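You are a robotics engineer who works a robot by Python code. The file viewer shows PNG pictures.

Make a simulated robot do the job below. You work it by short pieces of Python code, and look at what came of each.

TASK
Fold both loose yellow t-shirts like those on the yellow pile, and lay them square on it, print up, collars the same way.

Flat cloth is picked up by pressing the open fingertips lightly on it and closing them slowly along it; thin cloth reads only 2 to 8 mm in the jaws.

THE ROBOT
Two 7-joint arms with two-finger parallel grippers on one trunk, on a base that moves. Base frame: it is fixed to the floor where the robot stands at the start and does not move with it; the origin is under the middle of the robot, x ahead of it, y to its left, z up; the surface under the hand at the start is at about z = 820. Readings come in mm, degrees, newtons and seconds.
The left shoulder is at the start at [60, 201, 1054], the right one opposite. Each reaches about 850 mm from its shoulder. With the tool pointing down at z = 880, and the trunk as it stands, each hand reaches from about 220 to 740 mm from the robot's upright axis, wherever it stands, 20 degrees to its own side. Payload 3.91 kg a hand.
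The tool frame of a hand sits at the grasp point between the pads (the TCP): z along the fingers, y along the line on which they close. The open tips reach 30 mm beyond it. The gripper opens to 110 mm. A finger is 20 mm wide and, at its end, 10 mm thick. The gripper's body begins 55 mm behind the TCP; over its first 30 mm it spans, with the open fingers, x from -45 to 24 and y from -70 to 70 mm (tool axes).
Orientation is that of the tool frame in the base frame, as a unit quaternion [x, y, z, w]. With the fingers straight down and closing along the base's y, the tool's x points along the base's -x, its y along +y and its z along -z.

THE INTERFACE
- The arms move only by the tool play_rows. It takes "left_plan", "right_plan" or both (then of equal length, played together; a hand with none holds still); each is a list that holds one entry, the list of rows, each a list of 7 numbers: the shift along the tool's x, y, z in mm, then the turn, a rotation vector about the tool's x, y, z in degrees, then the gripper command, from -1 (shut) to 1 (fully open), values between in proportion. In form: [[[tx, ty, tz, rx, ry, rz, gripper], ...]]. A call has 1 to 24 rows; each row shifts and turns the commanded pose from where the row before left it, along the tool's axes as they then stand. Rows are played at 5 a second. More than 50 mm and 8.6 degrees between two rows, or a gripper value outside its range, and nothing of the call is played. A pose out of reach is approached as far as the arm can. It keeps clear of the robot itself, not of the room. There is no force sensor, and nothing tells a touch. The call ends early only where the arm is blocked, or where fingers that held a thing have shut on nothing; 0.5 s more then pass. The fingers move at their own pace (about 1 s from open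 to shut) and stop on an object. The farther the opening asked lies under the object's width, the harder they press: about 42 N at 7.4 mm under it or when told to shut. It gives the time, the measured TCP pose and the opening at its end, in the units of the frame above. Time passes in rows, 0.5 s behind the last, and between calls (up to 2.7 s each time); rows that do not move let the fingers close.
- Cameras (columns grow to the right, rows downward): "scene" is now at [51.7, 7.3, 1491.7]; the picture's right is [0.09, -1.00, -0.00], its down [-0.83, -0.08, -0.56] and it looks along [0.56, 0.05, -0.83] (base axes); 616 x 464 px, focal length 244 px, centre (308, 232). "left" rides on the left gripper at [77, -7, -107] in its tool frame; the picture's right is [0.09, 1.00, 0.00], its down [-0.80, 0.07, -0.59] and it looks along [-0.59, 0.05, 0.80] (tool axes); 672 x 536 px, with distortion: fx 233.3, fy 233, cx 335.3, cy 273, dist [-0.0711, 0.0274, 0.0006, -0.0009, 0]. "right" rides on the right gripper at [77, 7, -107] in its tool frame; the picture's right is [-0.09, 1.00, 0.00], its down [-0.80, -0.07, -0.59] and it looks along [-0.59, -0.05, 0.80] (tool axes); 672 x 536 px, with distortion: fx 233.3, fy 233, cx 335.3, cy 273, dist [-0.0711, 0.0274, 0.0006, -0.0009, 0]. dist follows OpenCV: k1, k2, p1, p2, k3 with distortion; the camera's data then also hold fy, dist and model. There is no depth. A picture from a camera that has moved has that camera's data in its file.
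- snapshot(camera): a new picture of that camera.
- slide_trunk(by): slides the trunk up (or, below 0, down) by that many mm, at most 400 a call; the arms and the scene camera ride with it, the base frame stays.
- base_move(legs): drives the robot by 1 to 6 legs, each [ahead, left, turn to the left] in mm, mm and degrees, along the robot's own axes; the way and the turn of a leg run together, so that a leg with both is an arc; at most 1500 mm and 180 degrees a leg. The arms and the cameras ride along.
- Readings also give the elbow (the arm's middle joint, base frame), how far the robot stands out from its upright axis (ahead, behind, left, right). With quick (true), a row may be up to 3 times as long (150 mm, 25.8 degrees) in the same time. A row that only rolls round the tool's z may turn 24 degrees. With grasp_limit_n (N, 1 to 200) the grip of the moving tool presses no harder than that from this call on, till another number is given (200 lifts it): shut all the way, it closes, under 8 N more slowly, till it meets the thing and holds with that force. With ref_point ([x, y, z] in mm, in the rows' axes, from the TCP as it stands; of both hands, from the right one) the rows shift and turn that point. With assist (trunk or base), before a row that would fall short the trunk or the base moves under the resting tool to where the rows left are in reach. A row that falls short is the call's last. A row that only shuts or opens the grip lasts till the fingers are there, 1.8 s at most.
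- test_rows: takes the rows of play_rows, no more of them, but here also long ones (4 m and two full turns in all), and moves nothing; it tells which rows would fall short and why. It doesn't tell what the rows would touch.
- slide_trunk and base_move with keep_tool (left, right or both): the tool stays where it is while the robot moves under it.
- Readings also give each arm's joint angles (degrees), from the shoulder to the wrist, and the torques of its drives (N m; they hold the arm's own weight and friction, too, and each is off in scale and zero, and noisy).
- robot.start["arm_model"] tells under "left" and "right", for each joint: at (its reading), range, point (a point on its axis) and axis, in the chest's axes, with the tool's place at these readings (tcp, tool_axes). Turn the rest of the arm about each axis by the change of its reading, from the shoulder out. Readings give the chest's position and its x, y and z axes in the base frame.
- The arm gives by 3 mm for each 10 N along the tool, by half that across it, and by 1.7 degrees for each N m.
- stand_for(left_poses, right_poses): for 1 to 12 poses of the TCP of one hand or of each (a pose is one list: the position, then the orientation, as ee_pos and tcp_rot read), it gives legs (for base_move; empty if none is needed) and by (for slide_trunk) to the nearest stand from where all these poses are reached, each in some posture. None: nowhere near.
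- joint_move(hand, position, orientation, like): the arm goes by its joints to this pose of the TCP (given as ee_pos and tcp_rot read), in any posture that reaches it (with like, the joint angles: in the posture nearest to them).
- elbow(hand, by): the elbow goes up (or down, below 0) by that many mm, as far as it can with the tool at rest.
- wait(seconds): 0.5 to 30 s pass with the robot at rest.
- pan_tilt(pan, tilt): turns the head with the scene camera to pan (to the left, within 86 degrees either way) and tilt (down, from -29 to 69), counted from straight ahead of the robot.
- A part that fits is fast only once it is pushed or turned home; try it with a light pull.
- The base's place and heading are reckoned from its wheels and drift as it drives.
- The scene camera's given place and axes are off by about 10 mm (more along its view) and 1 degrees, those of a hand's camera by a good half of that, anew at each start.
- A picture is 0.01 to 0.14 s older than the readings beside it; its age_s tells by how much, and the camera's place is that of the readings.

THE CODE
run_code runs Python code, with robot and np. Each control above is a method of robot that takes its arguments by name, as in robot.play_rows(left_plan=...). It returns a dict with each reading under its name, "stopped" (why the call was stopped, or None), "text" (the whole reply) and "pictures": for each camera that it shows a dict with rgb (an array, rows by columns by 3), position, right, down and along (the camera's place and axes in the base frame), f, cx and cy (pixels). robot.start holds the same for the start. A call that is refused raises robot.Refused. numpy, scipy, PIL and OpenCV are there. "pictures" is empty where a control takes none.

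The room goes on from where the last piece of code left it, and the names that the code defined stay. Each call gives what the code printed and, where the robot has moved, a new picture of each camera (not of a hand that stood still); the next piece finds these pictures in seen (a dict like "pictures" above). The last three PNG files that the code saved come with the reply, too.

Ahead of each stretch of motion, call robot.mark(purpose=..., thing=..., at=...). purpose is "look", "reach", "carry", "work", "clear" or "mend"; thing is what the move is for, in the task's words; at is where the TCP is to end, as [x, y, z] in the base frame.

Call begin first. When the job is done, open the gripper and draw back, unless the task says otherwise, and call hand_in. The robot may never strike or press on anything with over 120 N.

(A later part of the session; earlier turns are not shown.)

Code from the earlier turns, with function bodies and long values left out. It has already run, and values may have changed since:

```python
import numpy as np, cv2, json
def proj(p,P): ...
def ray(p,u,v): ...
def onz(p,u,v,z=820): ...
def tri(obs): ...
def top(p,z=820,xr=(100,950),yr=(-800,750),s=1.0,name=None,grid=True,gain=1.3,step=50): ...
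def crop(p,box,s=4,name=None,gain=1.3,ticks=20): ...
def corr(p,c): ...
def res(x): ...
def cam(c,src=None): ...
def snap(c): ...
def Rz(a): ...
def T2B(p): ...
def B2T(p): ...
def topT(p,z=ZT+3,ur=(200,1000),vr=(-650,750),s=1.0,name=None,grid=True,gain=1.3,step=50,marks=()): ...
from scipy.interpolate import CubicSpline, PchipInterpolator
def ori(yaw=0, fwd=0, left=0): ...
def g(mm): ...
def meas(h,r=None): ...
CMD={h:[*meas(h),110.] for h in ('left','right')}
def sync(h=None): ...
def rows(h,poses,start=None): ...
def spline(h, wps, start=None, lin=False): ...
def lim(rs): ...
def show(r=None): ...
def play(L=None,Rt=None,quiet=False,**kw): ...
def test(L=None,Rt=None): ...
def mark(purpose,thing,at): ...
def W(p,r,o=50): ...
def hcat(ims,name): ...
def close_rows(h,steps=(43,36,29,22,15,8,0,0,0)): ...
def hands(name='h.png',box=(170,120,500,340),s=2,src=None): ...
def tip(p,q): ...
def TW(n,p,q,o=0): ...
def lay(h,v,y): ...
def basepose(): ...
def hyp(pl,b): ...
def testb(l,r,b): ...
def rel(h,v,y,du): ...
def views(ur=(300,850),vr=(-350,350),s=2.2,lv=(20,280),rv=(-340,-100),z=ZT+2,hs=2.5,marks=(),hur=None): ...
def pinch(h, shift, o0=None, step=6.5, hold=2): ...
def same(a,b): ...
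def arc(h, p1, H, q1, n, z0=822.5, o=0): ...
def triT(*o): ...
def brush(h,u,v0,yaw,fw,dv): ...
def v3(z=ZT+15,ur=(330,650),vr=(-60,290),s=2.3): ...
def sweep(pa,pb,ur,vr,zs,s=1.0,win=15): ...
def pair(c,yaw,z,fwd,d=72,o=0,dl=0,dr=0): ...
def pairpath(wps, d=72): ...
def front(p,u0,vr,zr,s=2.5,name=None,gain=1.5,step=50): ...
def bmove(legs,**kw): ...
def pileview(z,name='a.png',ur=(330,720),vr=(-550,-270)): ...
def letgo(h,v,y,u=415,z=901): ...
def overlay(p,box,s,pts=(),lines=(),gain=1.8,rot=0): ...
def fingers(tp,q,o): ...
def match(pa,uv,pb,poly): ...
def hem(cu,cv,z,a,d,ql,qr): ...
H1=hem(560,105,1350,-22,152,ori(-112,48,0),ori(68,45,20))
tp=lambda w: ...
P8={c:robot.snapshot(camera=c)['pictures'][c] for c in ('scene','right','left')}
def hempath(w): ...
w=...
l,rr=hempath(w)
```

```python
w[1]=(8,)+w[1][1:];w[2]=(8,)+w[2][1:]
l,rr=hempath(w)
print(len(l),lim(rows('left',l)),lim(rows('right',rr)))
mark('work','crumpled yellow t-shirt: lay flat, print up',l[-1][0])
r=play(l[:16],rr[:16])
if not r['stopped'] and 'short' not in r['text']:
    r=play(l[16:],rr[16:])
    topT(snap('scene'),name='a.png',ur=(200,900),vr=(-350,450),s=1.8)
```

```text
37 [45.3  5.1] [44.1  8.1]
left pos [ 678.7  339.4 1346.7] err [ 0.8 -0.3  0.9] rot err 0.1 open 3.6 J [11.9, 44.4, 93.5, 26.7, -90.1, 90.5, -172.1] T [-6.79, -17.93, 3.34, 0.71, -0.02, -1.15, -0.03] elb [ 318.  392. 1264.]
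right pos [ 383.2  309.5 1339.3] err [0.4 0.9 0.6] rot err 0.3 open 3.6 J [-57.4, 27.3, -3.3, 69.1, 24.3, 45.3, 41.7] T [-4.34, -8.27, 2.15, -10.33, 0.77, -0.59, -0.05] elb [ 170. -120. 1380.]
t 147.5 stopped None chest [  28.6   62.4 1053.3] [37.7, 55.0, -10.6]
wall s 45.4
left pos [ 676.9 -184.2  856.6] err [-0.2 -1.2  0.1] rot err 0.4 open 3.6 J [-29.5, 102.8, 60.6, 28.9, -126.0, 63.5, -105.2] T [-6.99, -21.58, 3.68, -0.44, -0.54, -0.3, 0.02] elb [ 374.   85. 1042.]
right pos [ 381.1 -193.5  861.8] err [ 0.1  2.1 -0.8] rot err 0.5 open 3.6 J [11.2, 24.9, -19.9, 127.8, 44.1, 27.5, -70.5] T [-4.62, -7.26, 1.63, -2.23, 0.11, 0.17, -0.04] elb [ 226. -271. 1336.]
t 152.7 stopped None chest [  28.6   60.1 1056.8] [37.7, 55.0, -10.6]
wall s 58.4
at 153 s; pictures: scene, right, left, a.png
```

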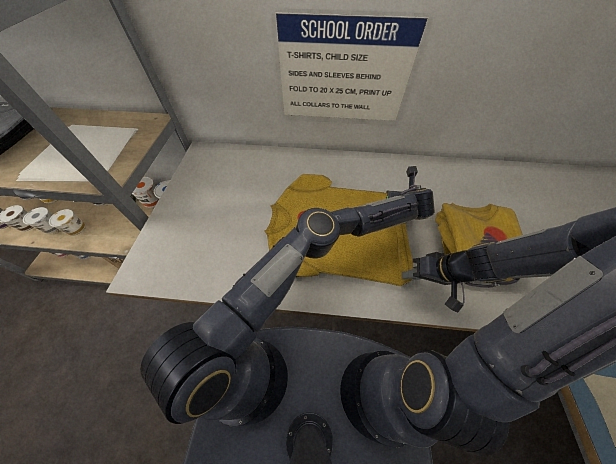

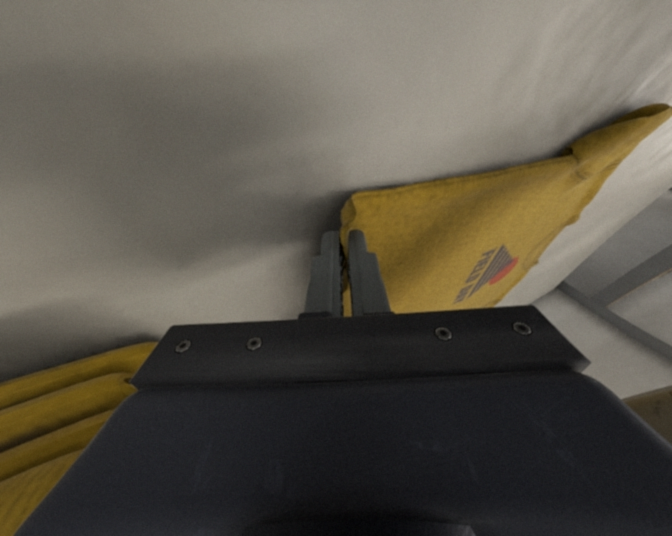

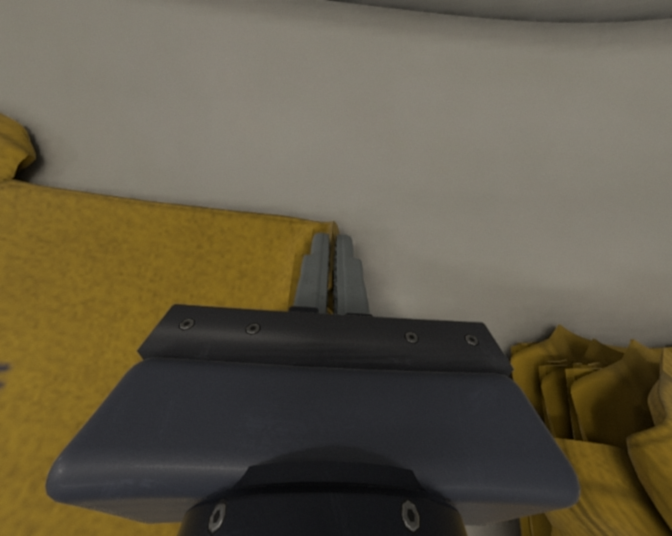

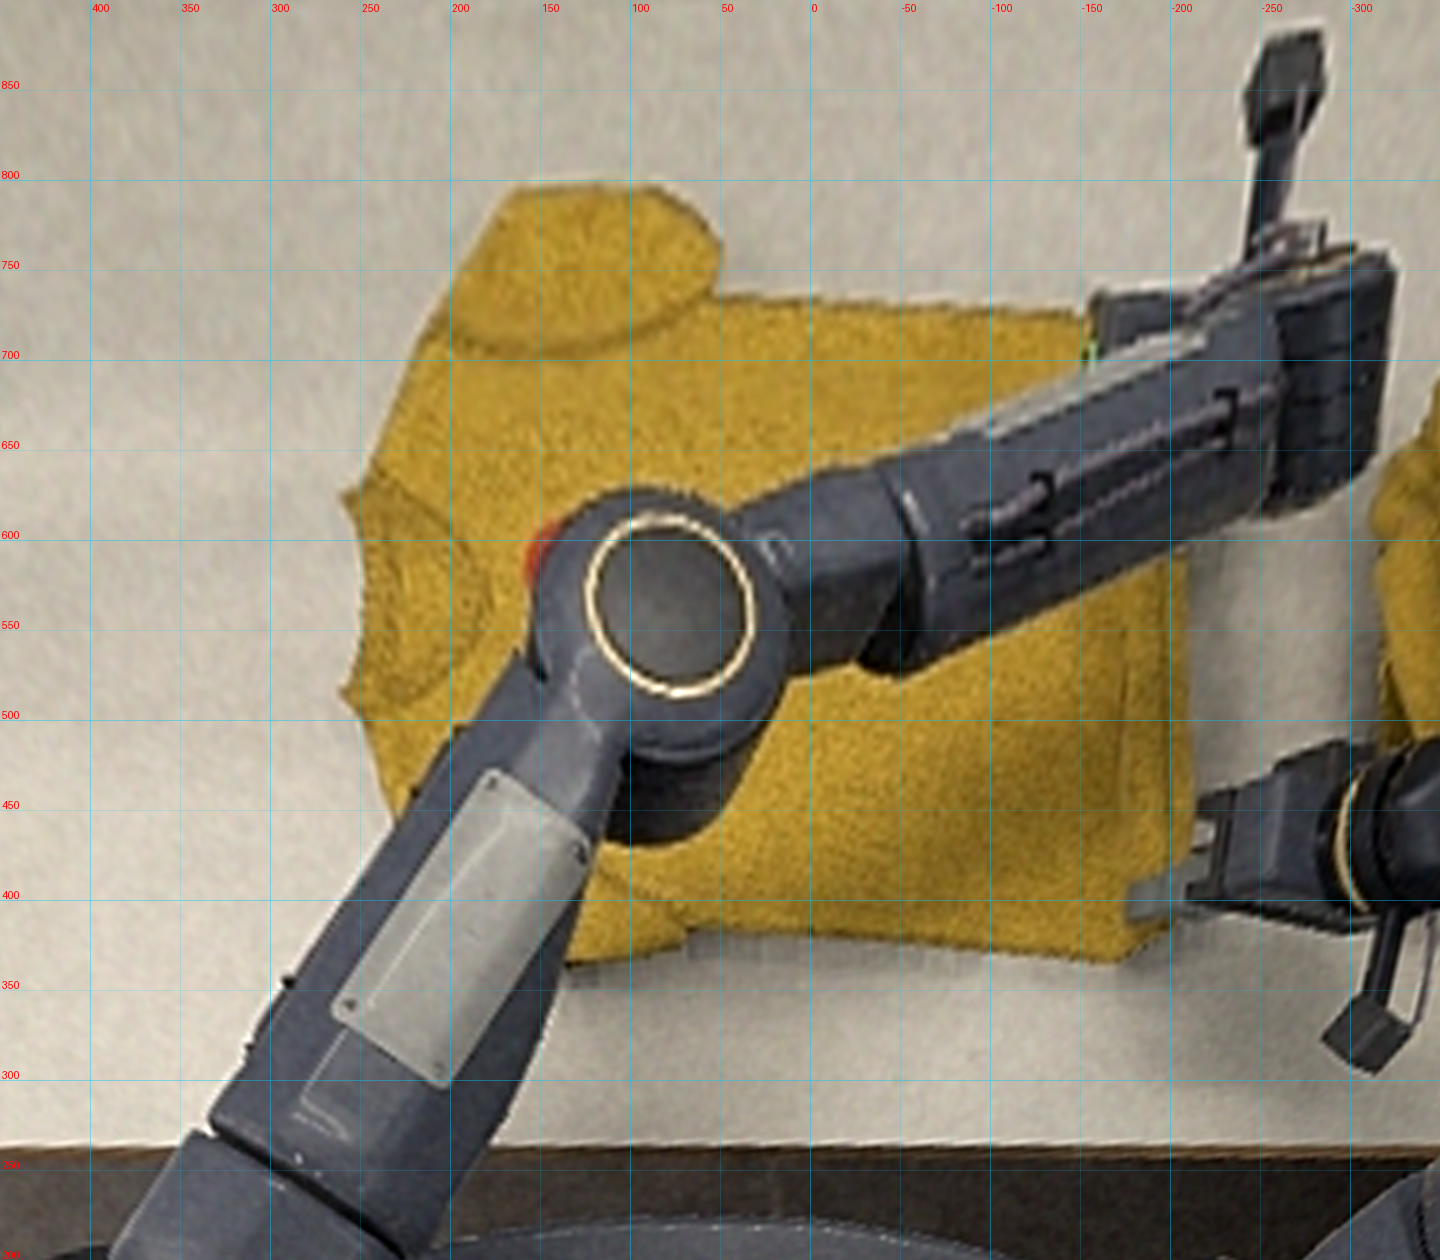

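```python
def rel2(h,wps,o=26,dn=2):
    p,q,_=CMD[h];z=q.apply([0,0,1]);p=p+[0,0,-dn]
    a=spline(h,[(1,p,q,o),(2,p,q,o)],lin=True)
    return a+spline(h,[(2,p-z*25+[0,0,22],q,o)]+wps,start=a[-1])
l=rel2('left',[TW(6,[650,-40,960],ori(-143,22,0),45),TW(8,[665,200,935],ori(-90),50)])
rr=rel2('right',[TW(6,[450,-215,990],ori(38,6,10),45),TW(8,[640,-215,935],ori(90),50)])
print(lim(rows('left',l)),lim(rows('right',rr)),test(l,rr))
mark('clear','second yellow t-shirt, laid flat',l[4][0])
r=play(l[:5],rr[:5],quiet=True)
mark('reach','second yellow t-shirt: far fold line',[665,210,853])
r=play(l[5:],rr[5:])
views(ur=(250,850),vr=(-330,350),s=2.1,lv=(60,300),rv=(-320,-100),hs=2.2)
```

```text
[35.4  7.4] [35.4  6.9] every row is in reach
left pos [666.  200.4 964.2] err [ 1.   0.4 -0.8] rot err 0.2 open 48.6 J [13.3, 75.4, 78.0, 48.9, -88.3, 102.0, -57.8] T [-7.67, -21.38, 6.42, 0.39, 0.03, 0.21, 0.04] elb [ 405.  362. 1107.]
right pos [ 640.6 -213.1  964.3] err [ 0.6  1.9 -0.7] rot err 0.4 open 50.4 J [-4.5, 49.0, -15.9, 58.4, -8.2, 71.7, -93.2] T [-9.03, -14.0, 1.16, -8.6, -0.16, -0.02, -0.06] elb [ 341. -197. 1269.]
t 158.8 stopped None chest [  29.8   61.3 1053.1] [37.7, 55.0, -10.6]
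wall s 4.7
at 159 s; pictures: scene, right, left, a.png, b.png
```

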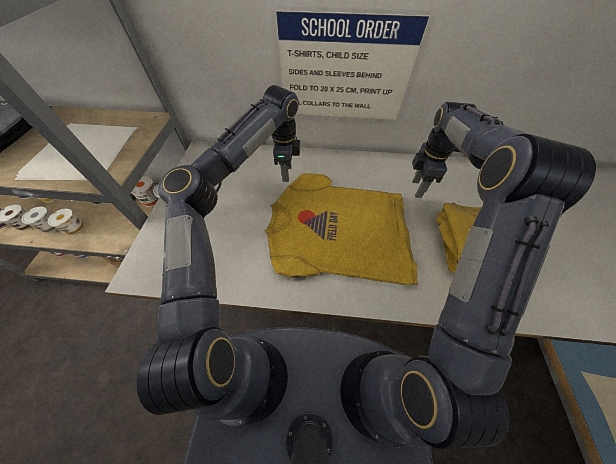

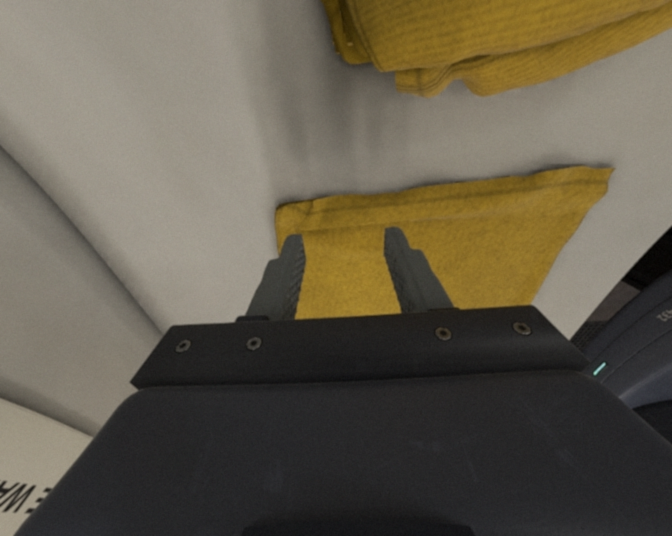

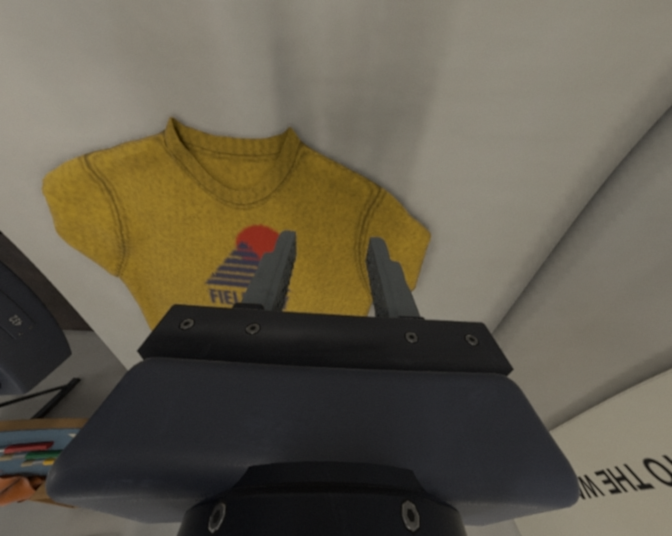

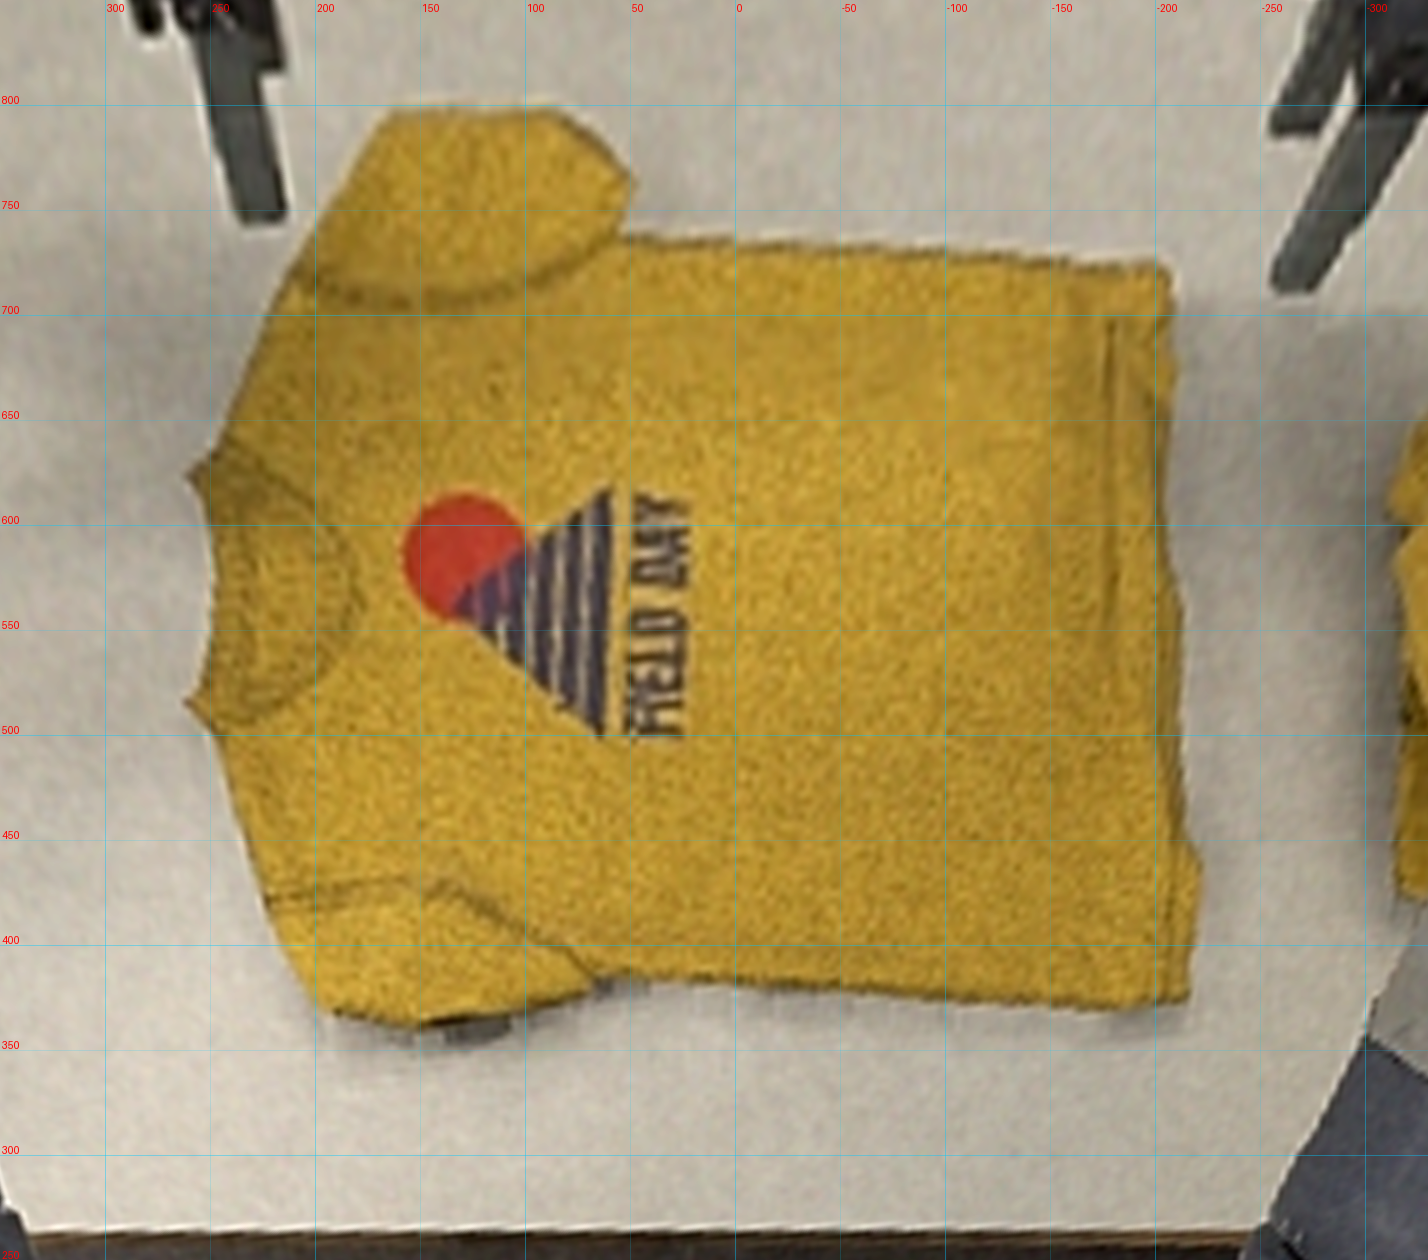

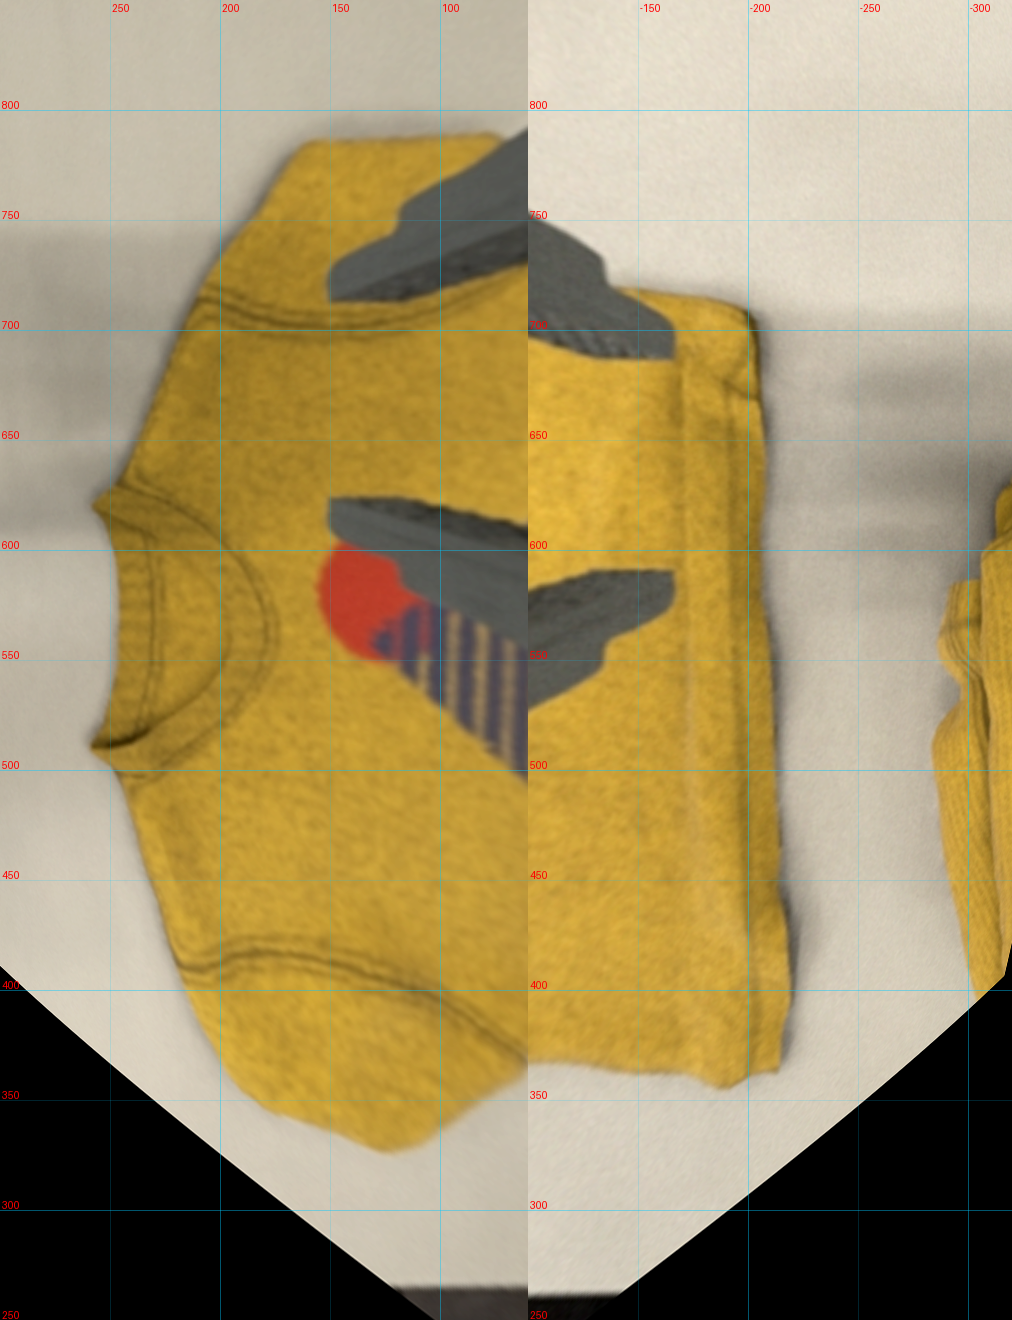

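```python
P11=dict(seen)
crop(seen['right'],(260,150,620,270),4,'a.png',gain=1.7)
crop(seen['scene'],(365,180,430,295),10,'b.png',gain=1.7,ticks=10)
```

```text
at 159 s; pictures: a.png, b.png
```

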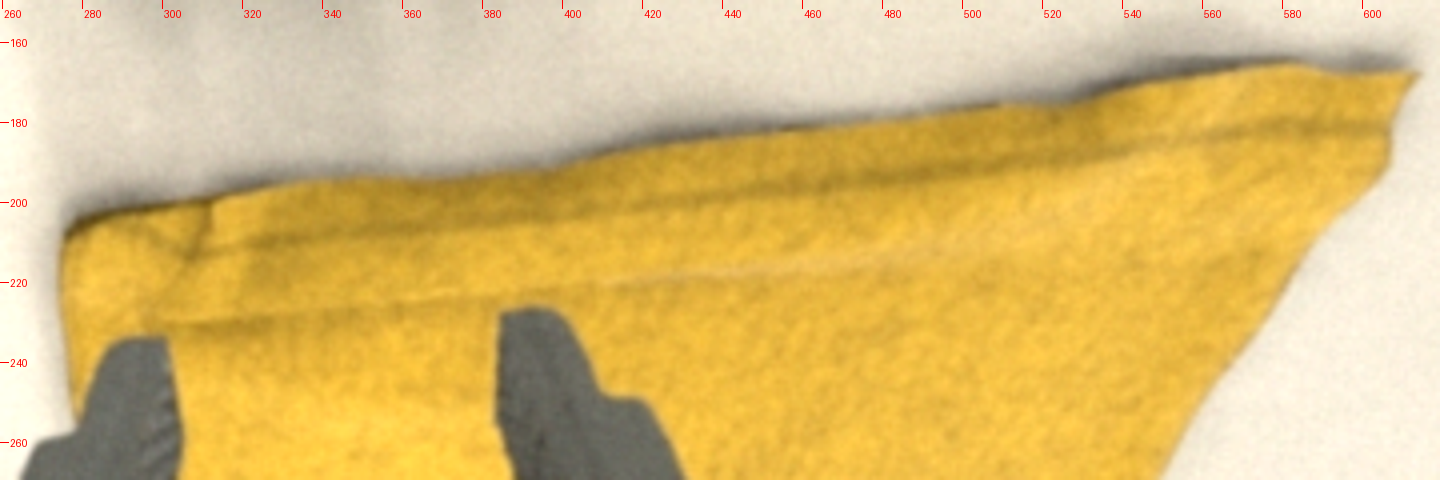

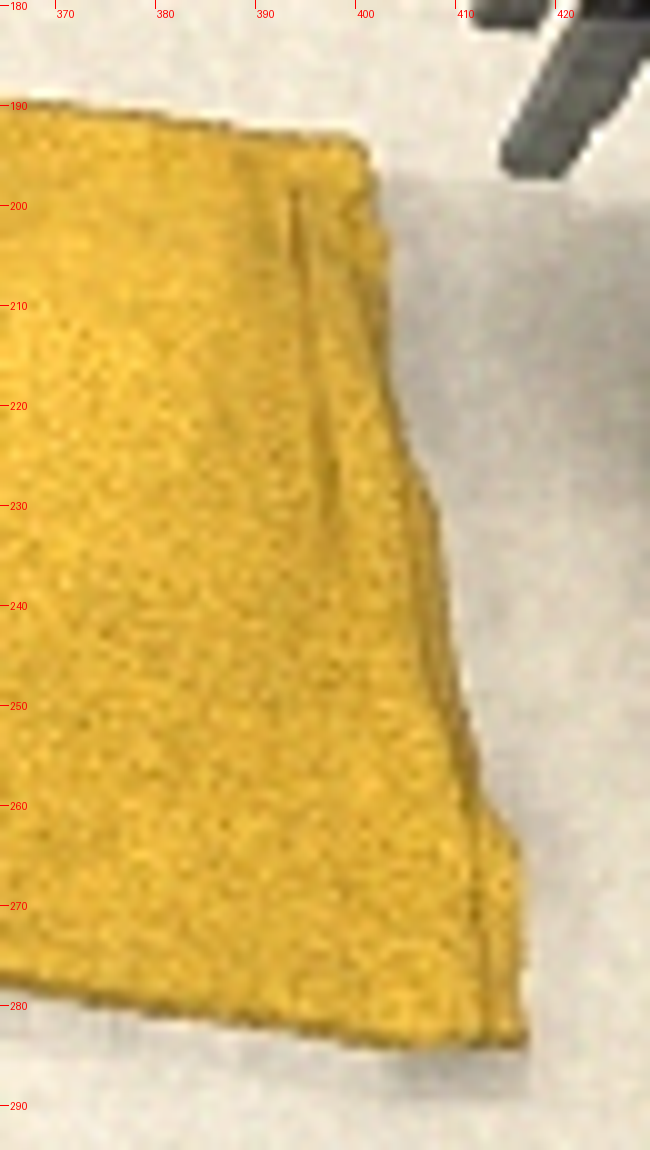

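```python
ql=ori(-93);qr=ori(87)
l=spline('left',[TW(4,[672,205,860],ql,50),TW(5,[672,205,830],ql,50)])
rr=spline('right',[TW(3,[650,-155,865],qr,50),TW(2,[650,-152,826.5],qr,50)])
rr+=spline('right',[TW(4,[647,-214,826],qr,50)],start=rr[-1],lin=True)
print(lim(rows('left',l)),lim(rows('right',rr)),test(l,rr))
mark('reach','second yellow t-shirt: far fold line',[647,-214,853])
r=play(l,rr)
views(ur=(450,800),vr=(-330,350),s=2.1,lv=(120,300),rv=(-300,-130),hs=3)
```

```text
[23.9  0.8] [38.4  1. ] every row is in reach
left pos [672.8 205.7 859.1] err [ 0.8  0.7 -0.9] rot err 0.2 open 48.6 J [17.9, 84.6, 75.5, 51.0, -93.8, 93.1, -60.7] T [-8.95, -21.17, 6.59, 0.93, -0.02, 0.08, 0.01] elb [ 407.  371. 1050.]
right pos [ 647.9 -211.2  856.2] err [0.9 2.8 0.2] rot err 0.3 open 50.4 J [-1.1, 59.0, -16.3, 60.0, -6.7, 59.6, -90.9] T [-9.31, -15.03, 0.3, -7.61, -0.3, -0.11, -0.07] elb [ 377. -194. 1221.]
t 161.2 stopped None chest [  29.9   61.5 1055.8] [37.7, 55.0, -10.6]
wall s 15.1
at 161 s; pictures: scene, right, left, a.png, b.png
```

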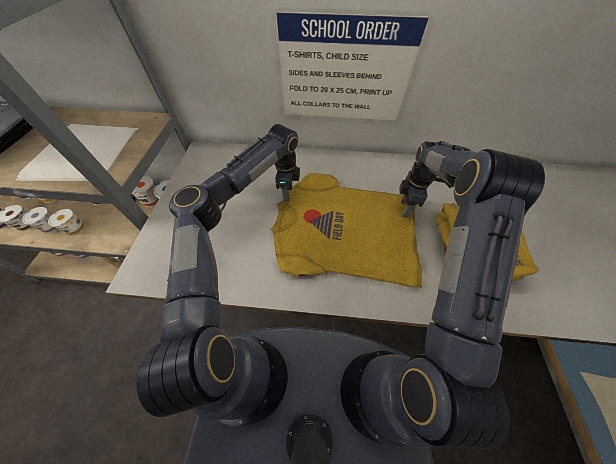

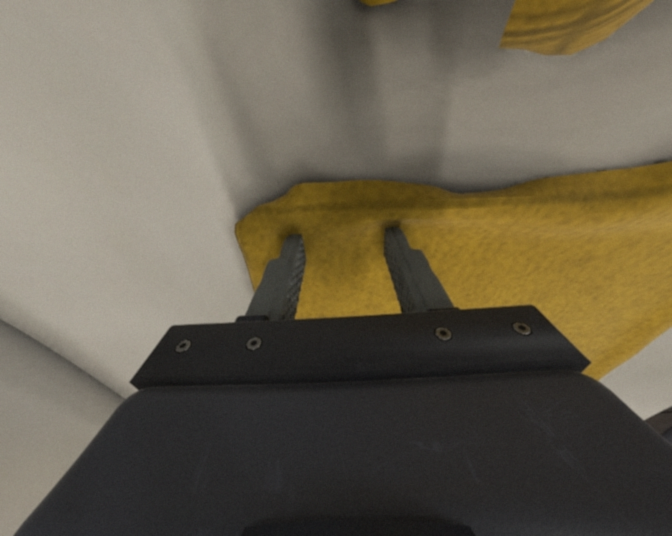

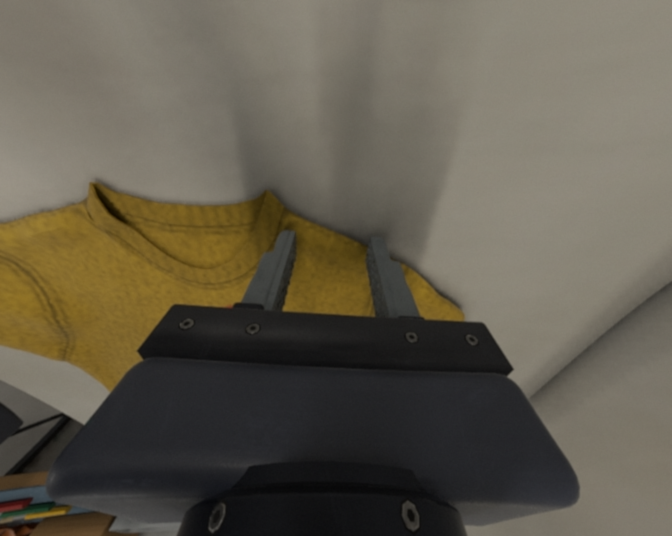

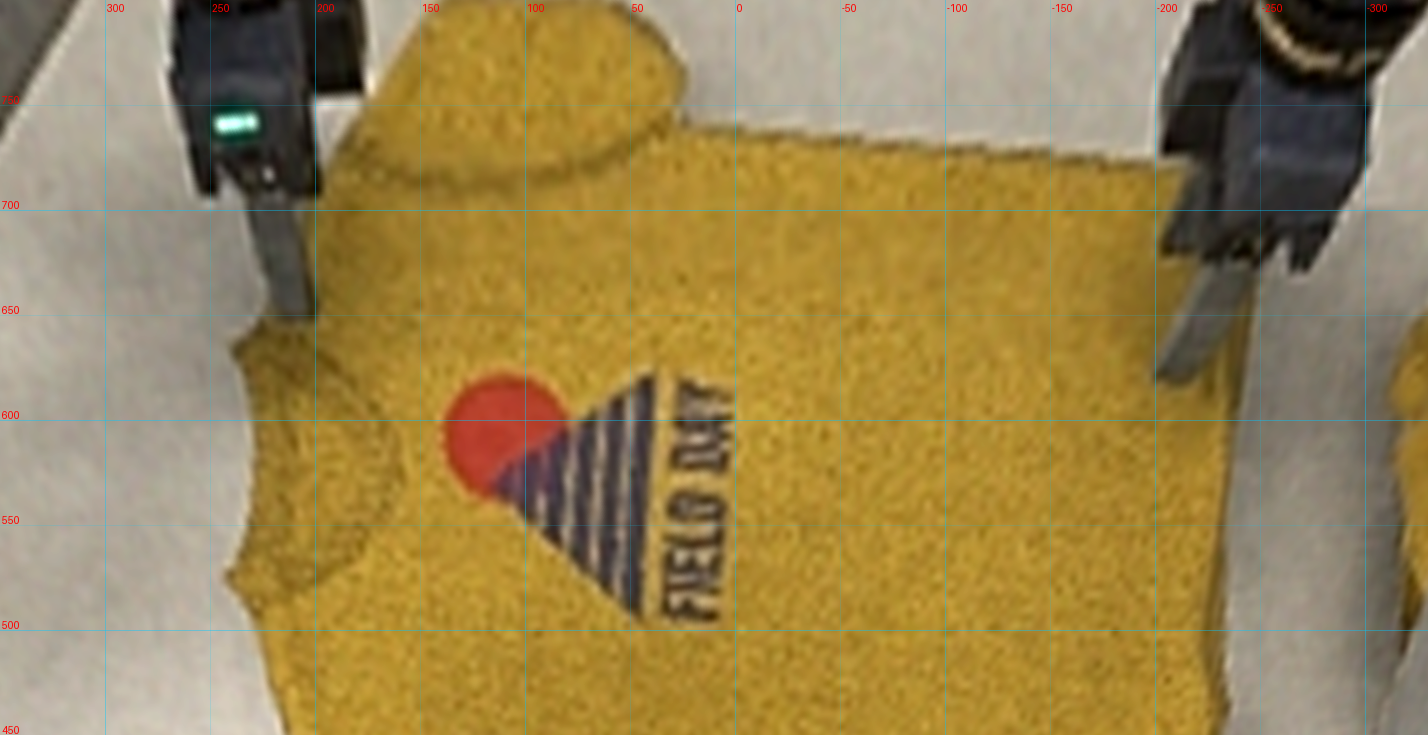

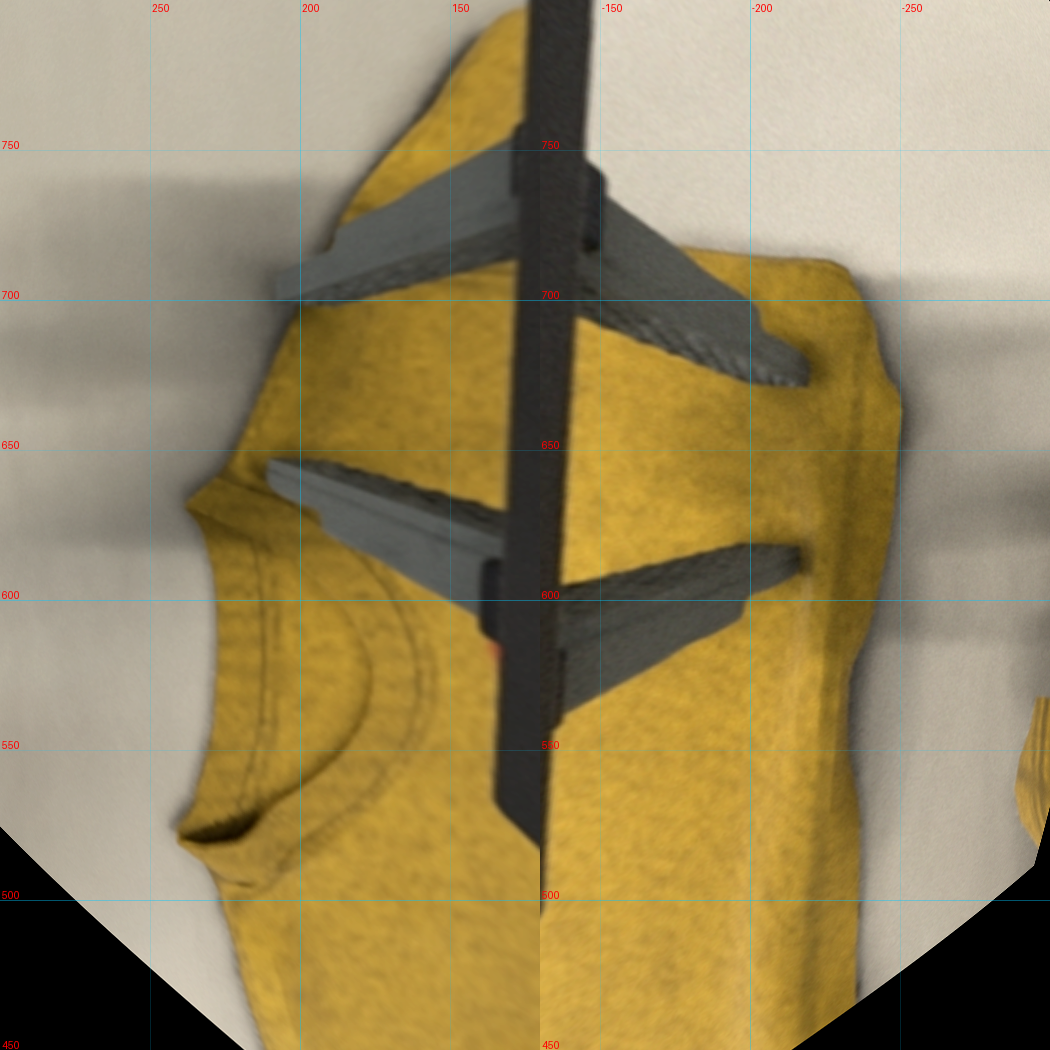

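```python
crop(seen['right'],(220,150,500,290),5,'a.png',gain=1.9)
```

```text
at 161 s; pictures: a.png
```

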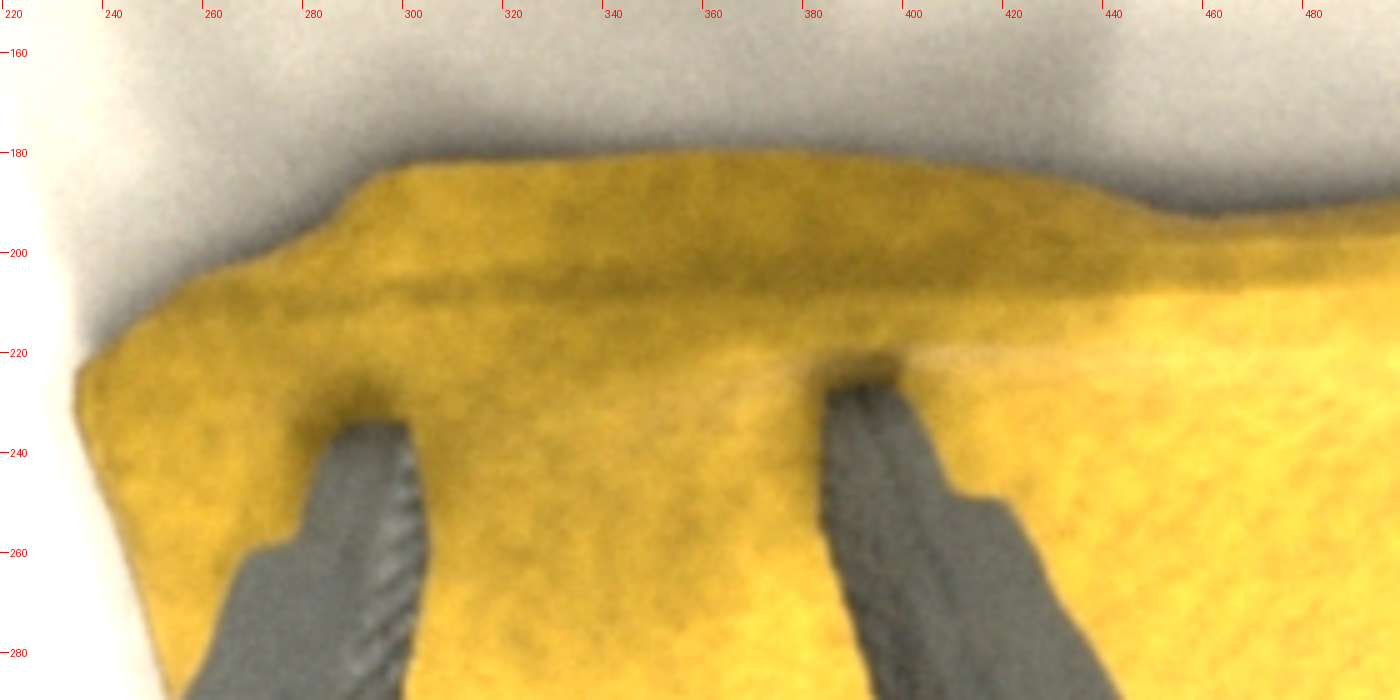

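```python
ql=ori(-94);qr=ori(87)
l=spline('left',[TW(2,[681,180,830],ql,50),TW(2,[681,180,819.5],ql,50),TW(1,[681,180,819.5],ql,50)],lin=True)
rr=spline('right',[TW(2,[646,-214,826],qr,50),TW(2,[646,-214,819.5],qr,50),TW(1,[646,-214,819.5],qr,50)],lin=True)
r=play(l,rr)
hands('h0.png',box=(200,130,480,320),s=2)
r=play(close_rows('left'),close_rows('right'))
hands('h1.png',box=(200,130,480,320),s=2)
```

```text
left pos [681.4 181.  852.4] err [0.4 1.  2.9] rot err 0.4 open 48.6 J [13.4, 86.4, 74.0, 45.7, -93.5, 91.9, -62.0] T [-7.65, -16.17, 3.82, 0.7, 0.03, -0.29, 0.04] elb [ 414.  344. 1049.]
right pos [ 646.4 -211.4  852.8] err [0.4 2.6 3.3] rot err 0.2 open 49.5 J [-1.0, 59.2, -16.3, 60.5, -6.9, 58.6, -90.7] T [-7.01, -11.16, 0.45, -5.17, -0.2, 0.05, -0.12] elb [ 377. -194. 1220.]
t 162.9 stopped None chest [  28.6   61.6 1055.9] [37.6, 55.0, -10.6]
wall s 17.8
left pos [681.7 180.3 852.5] err [0.7 0.3 3. ] rot err 0.4 open 3.9 J [13.8, 86.2, 74.1, 46.4, -93.4, 91.3, -62.1] T [-6.63, -16.55, 3.83, 0.35, -0.13, 0.02, 0.06] elb [ 414.  346. 1049.]
right pos [ 647.  -211.2  853.1] err [1.  2.8 3.6] rot err 0.3 open 6.3 J [-1.0, 59.3, -16.2, 60.3, -6.9, 58.8, -90.8] T [-6.61, -11.32, 0.06, -4.75, -0.35, 0.0, -0.09] elb [ 378. -194. 1220.]
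t 170.2 stopped None chest [  28.8   61.5 1055.9] [37.7, 55.0, -10.6]
wall s 104.9
at 170 s; pictures: scene, right, left, h0.png, h1.png
```

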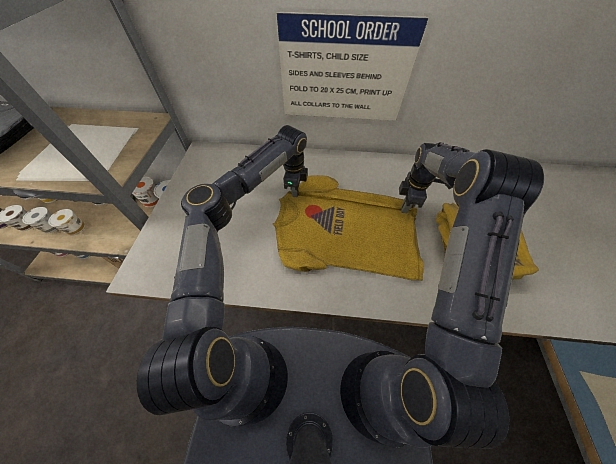

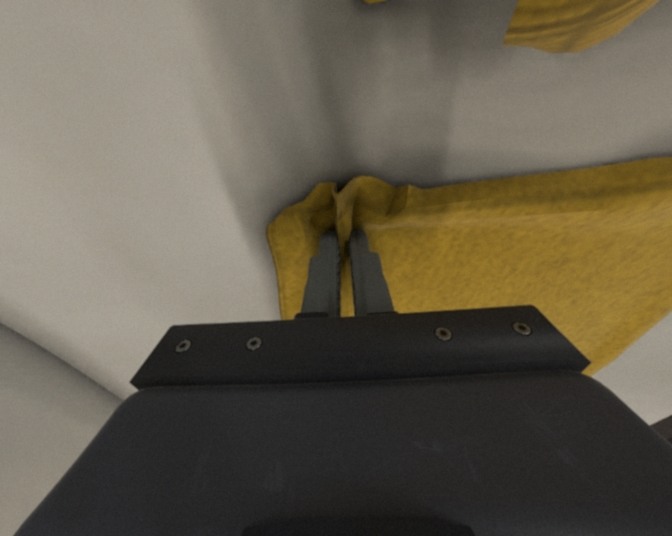

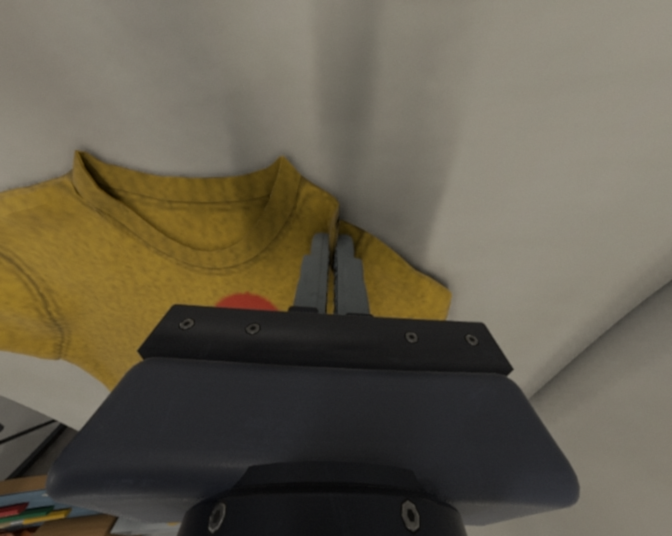

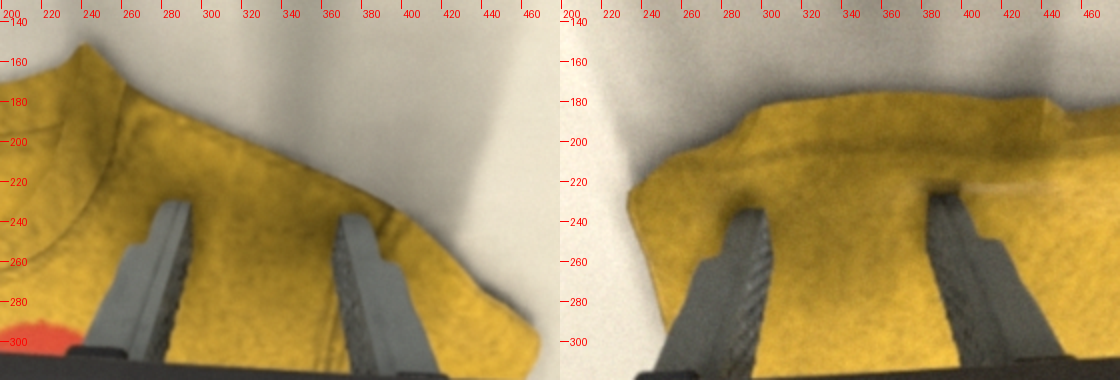

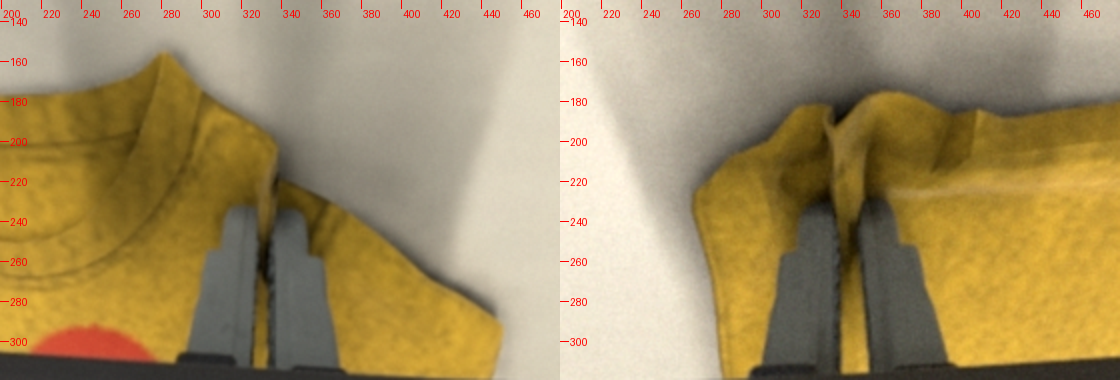

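```python
l=spline('left',[TW(2,[680,181,848],ori(-94)),TW(5,[690,205,1000],ori(-92,20)),TW(4,[750,238,1130],ori(-90,36)),TW(4,[803,254,1212],ori(-90,47))])
rr=spline('right',[TW(2,[647,-214,848],ori(87)),TW(5,[672,-191,1000],ori(89,20)),TW(4,[746,-159,1130],ori(90,36)),TW(4,[803,-143,1212],ori(90,47))])
print(lim(rows('left',l)),lim(rows('right',rr)),test(l,rr),[int(np.linalg.norm(tp(a)-tp(b))) for a,b in zip(l,rr)])
mark('work','second yellow t-shirt: turn over and fold first side',l[-1][0])
r=play(l,rr)
hands('h1.png',box=(150,100,520,330),s=2)
crop(snap('scene'),(230,30,440,200),6,'a.png',gain=1.6)
```

```text
[37.9  4. ] [39.4  4. ] every row is in reach [395, 396, 396, 396, 396, 396, 396, 396, 396, 396, 397, 397, 397, 397, 397]
left pos [ 782.3  254.8 1231.6] err [ 1.2  0.8 -0.9] rot err 0.3 open 3.6 J [3.5, 59.0, 82.5, 29.0, -102.3, 76.3, -74.0] T [-7.82, -20.93, 3.41, 0.28, -0.56, -1.03, 0.07] elb [ 376.  339. 1212.]
right pos [ 781.3 -142.  1232.6] err [0.2 1.  0.1] rot err 0.3 open 5.7 J [-15.0, 47.5, -13.7, 29.6, -12.4, 58.5, -86.9] T [-8.6, -13.96, 0.68, -9.97, -0.39, -0.66, -0.11] elb [ 327. -158. 1291.]
t 174.5 stopped None chest [  29.8   61.6 1054.4] [37.7, 55.0, -10.6]
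wall s 47.4
at 175 s; pictures: scene, right, left, h1.png, a.png
```

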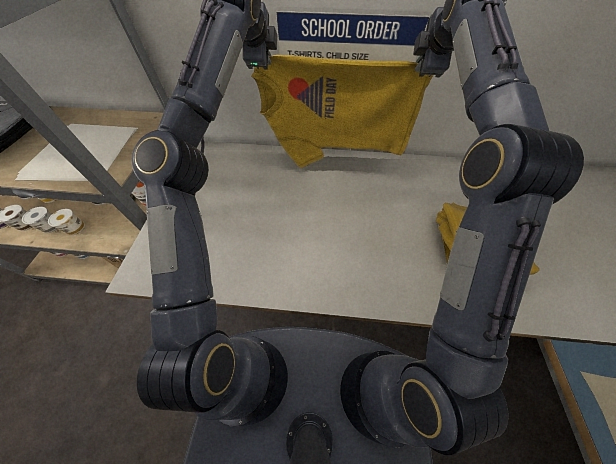

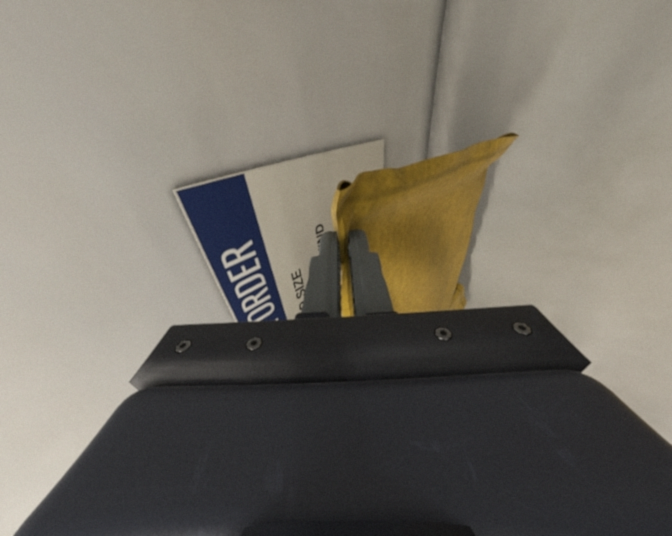

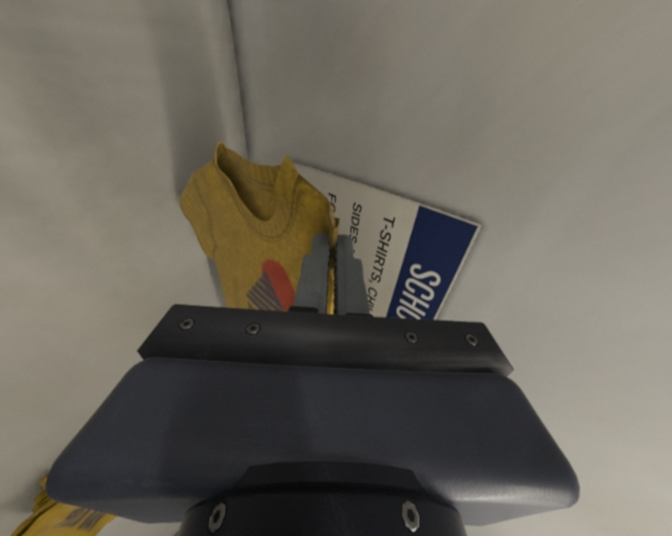

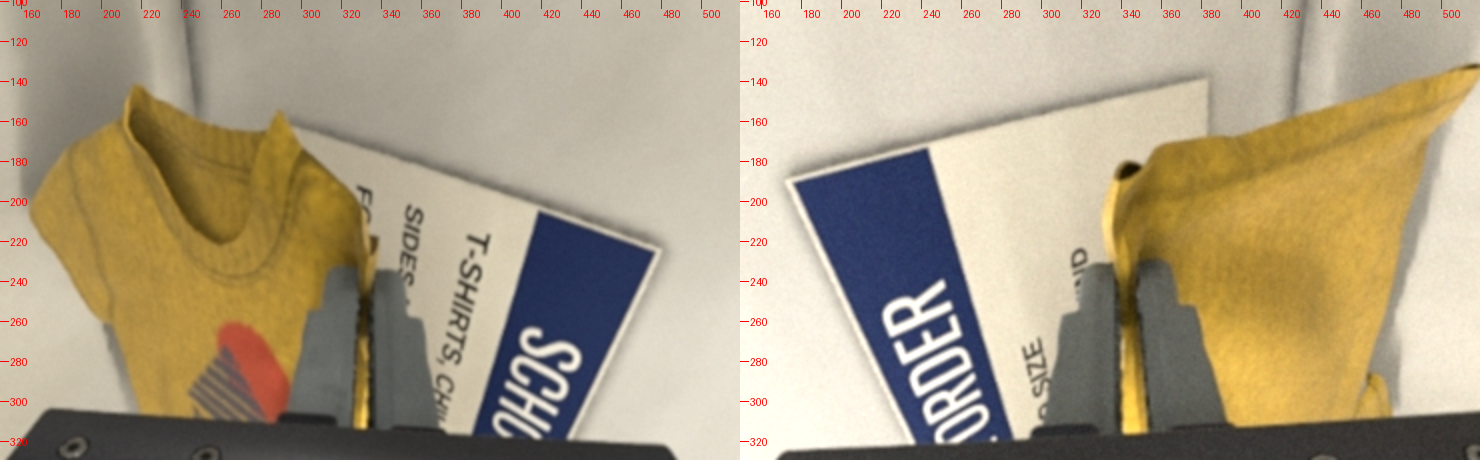

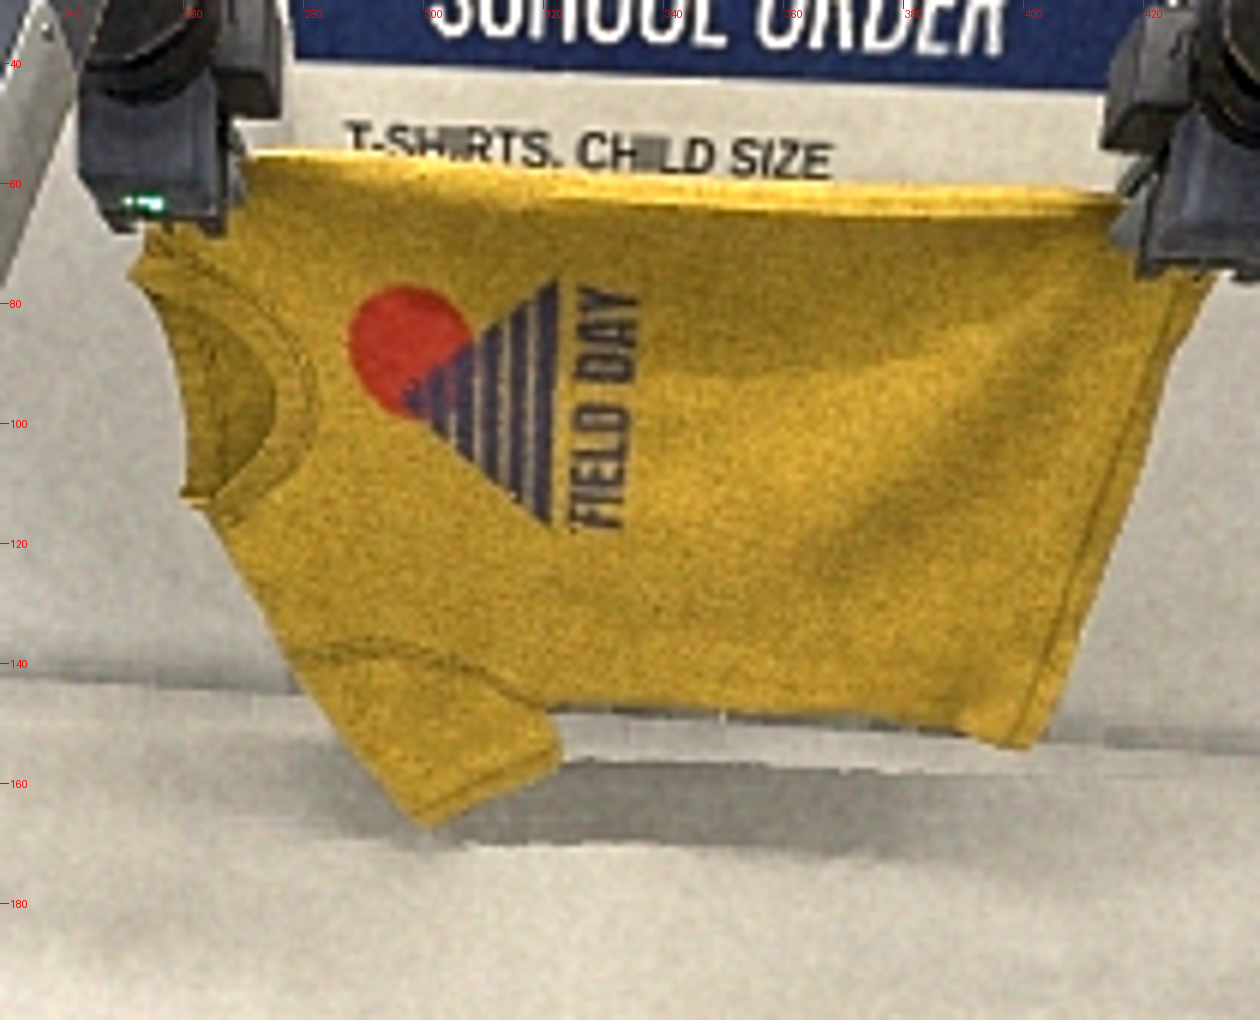

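```python
print(CMD)
from PIL import Image
p=snap('scene'); Image.fromarray(p['rgb']).resize((1232,928),Image.LANCZOS).save('s.png')
```

```text
{'left': [array([ 781.06,  254.  , 1232.46]), Rotation.from_matrix(array([[-0.  ,  0.68,  0.73],
                            [ 1.  ,  0.  ,  0.  ],
                            [-0.  ,  0.73, -0.68]])), np.float64(0.0)], 'right': [array([ 781.06, -143.  , 1232.46]), Rotation.from_matrix(array([[-0.  , -0.68,  0.73],
                            [-1.  ,  0.  , -0.  ],
                            [-0.  , -0.73, -0.68]])), np.float64(0.0)]}
at 176 s; pictures: s.png
```

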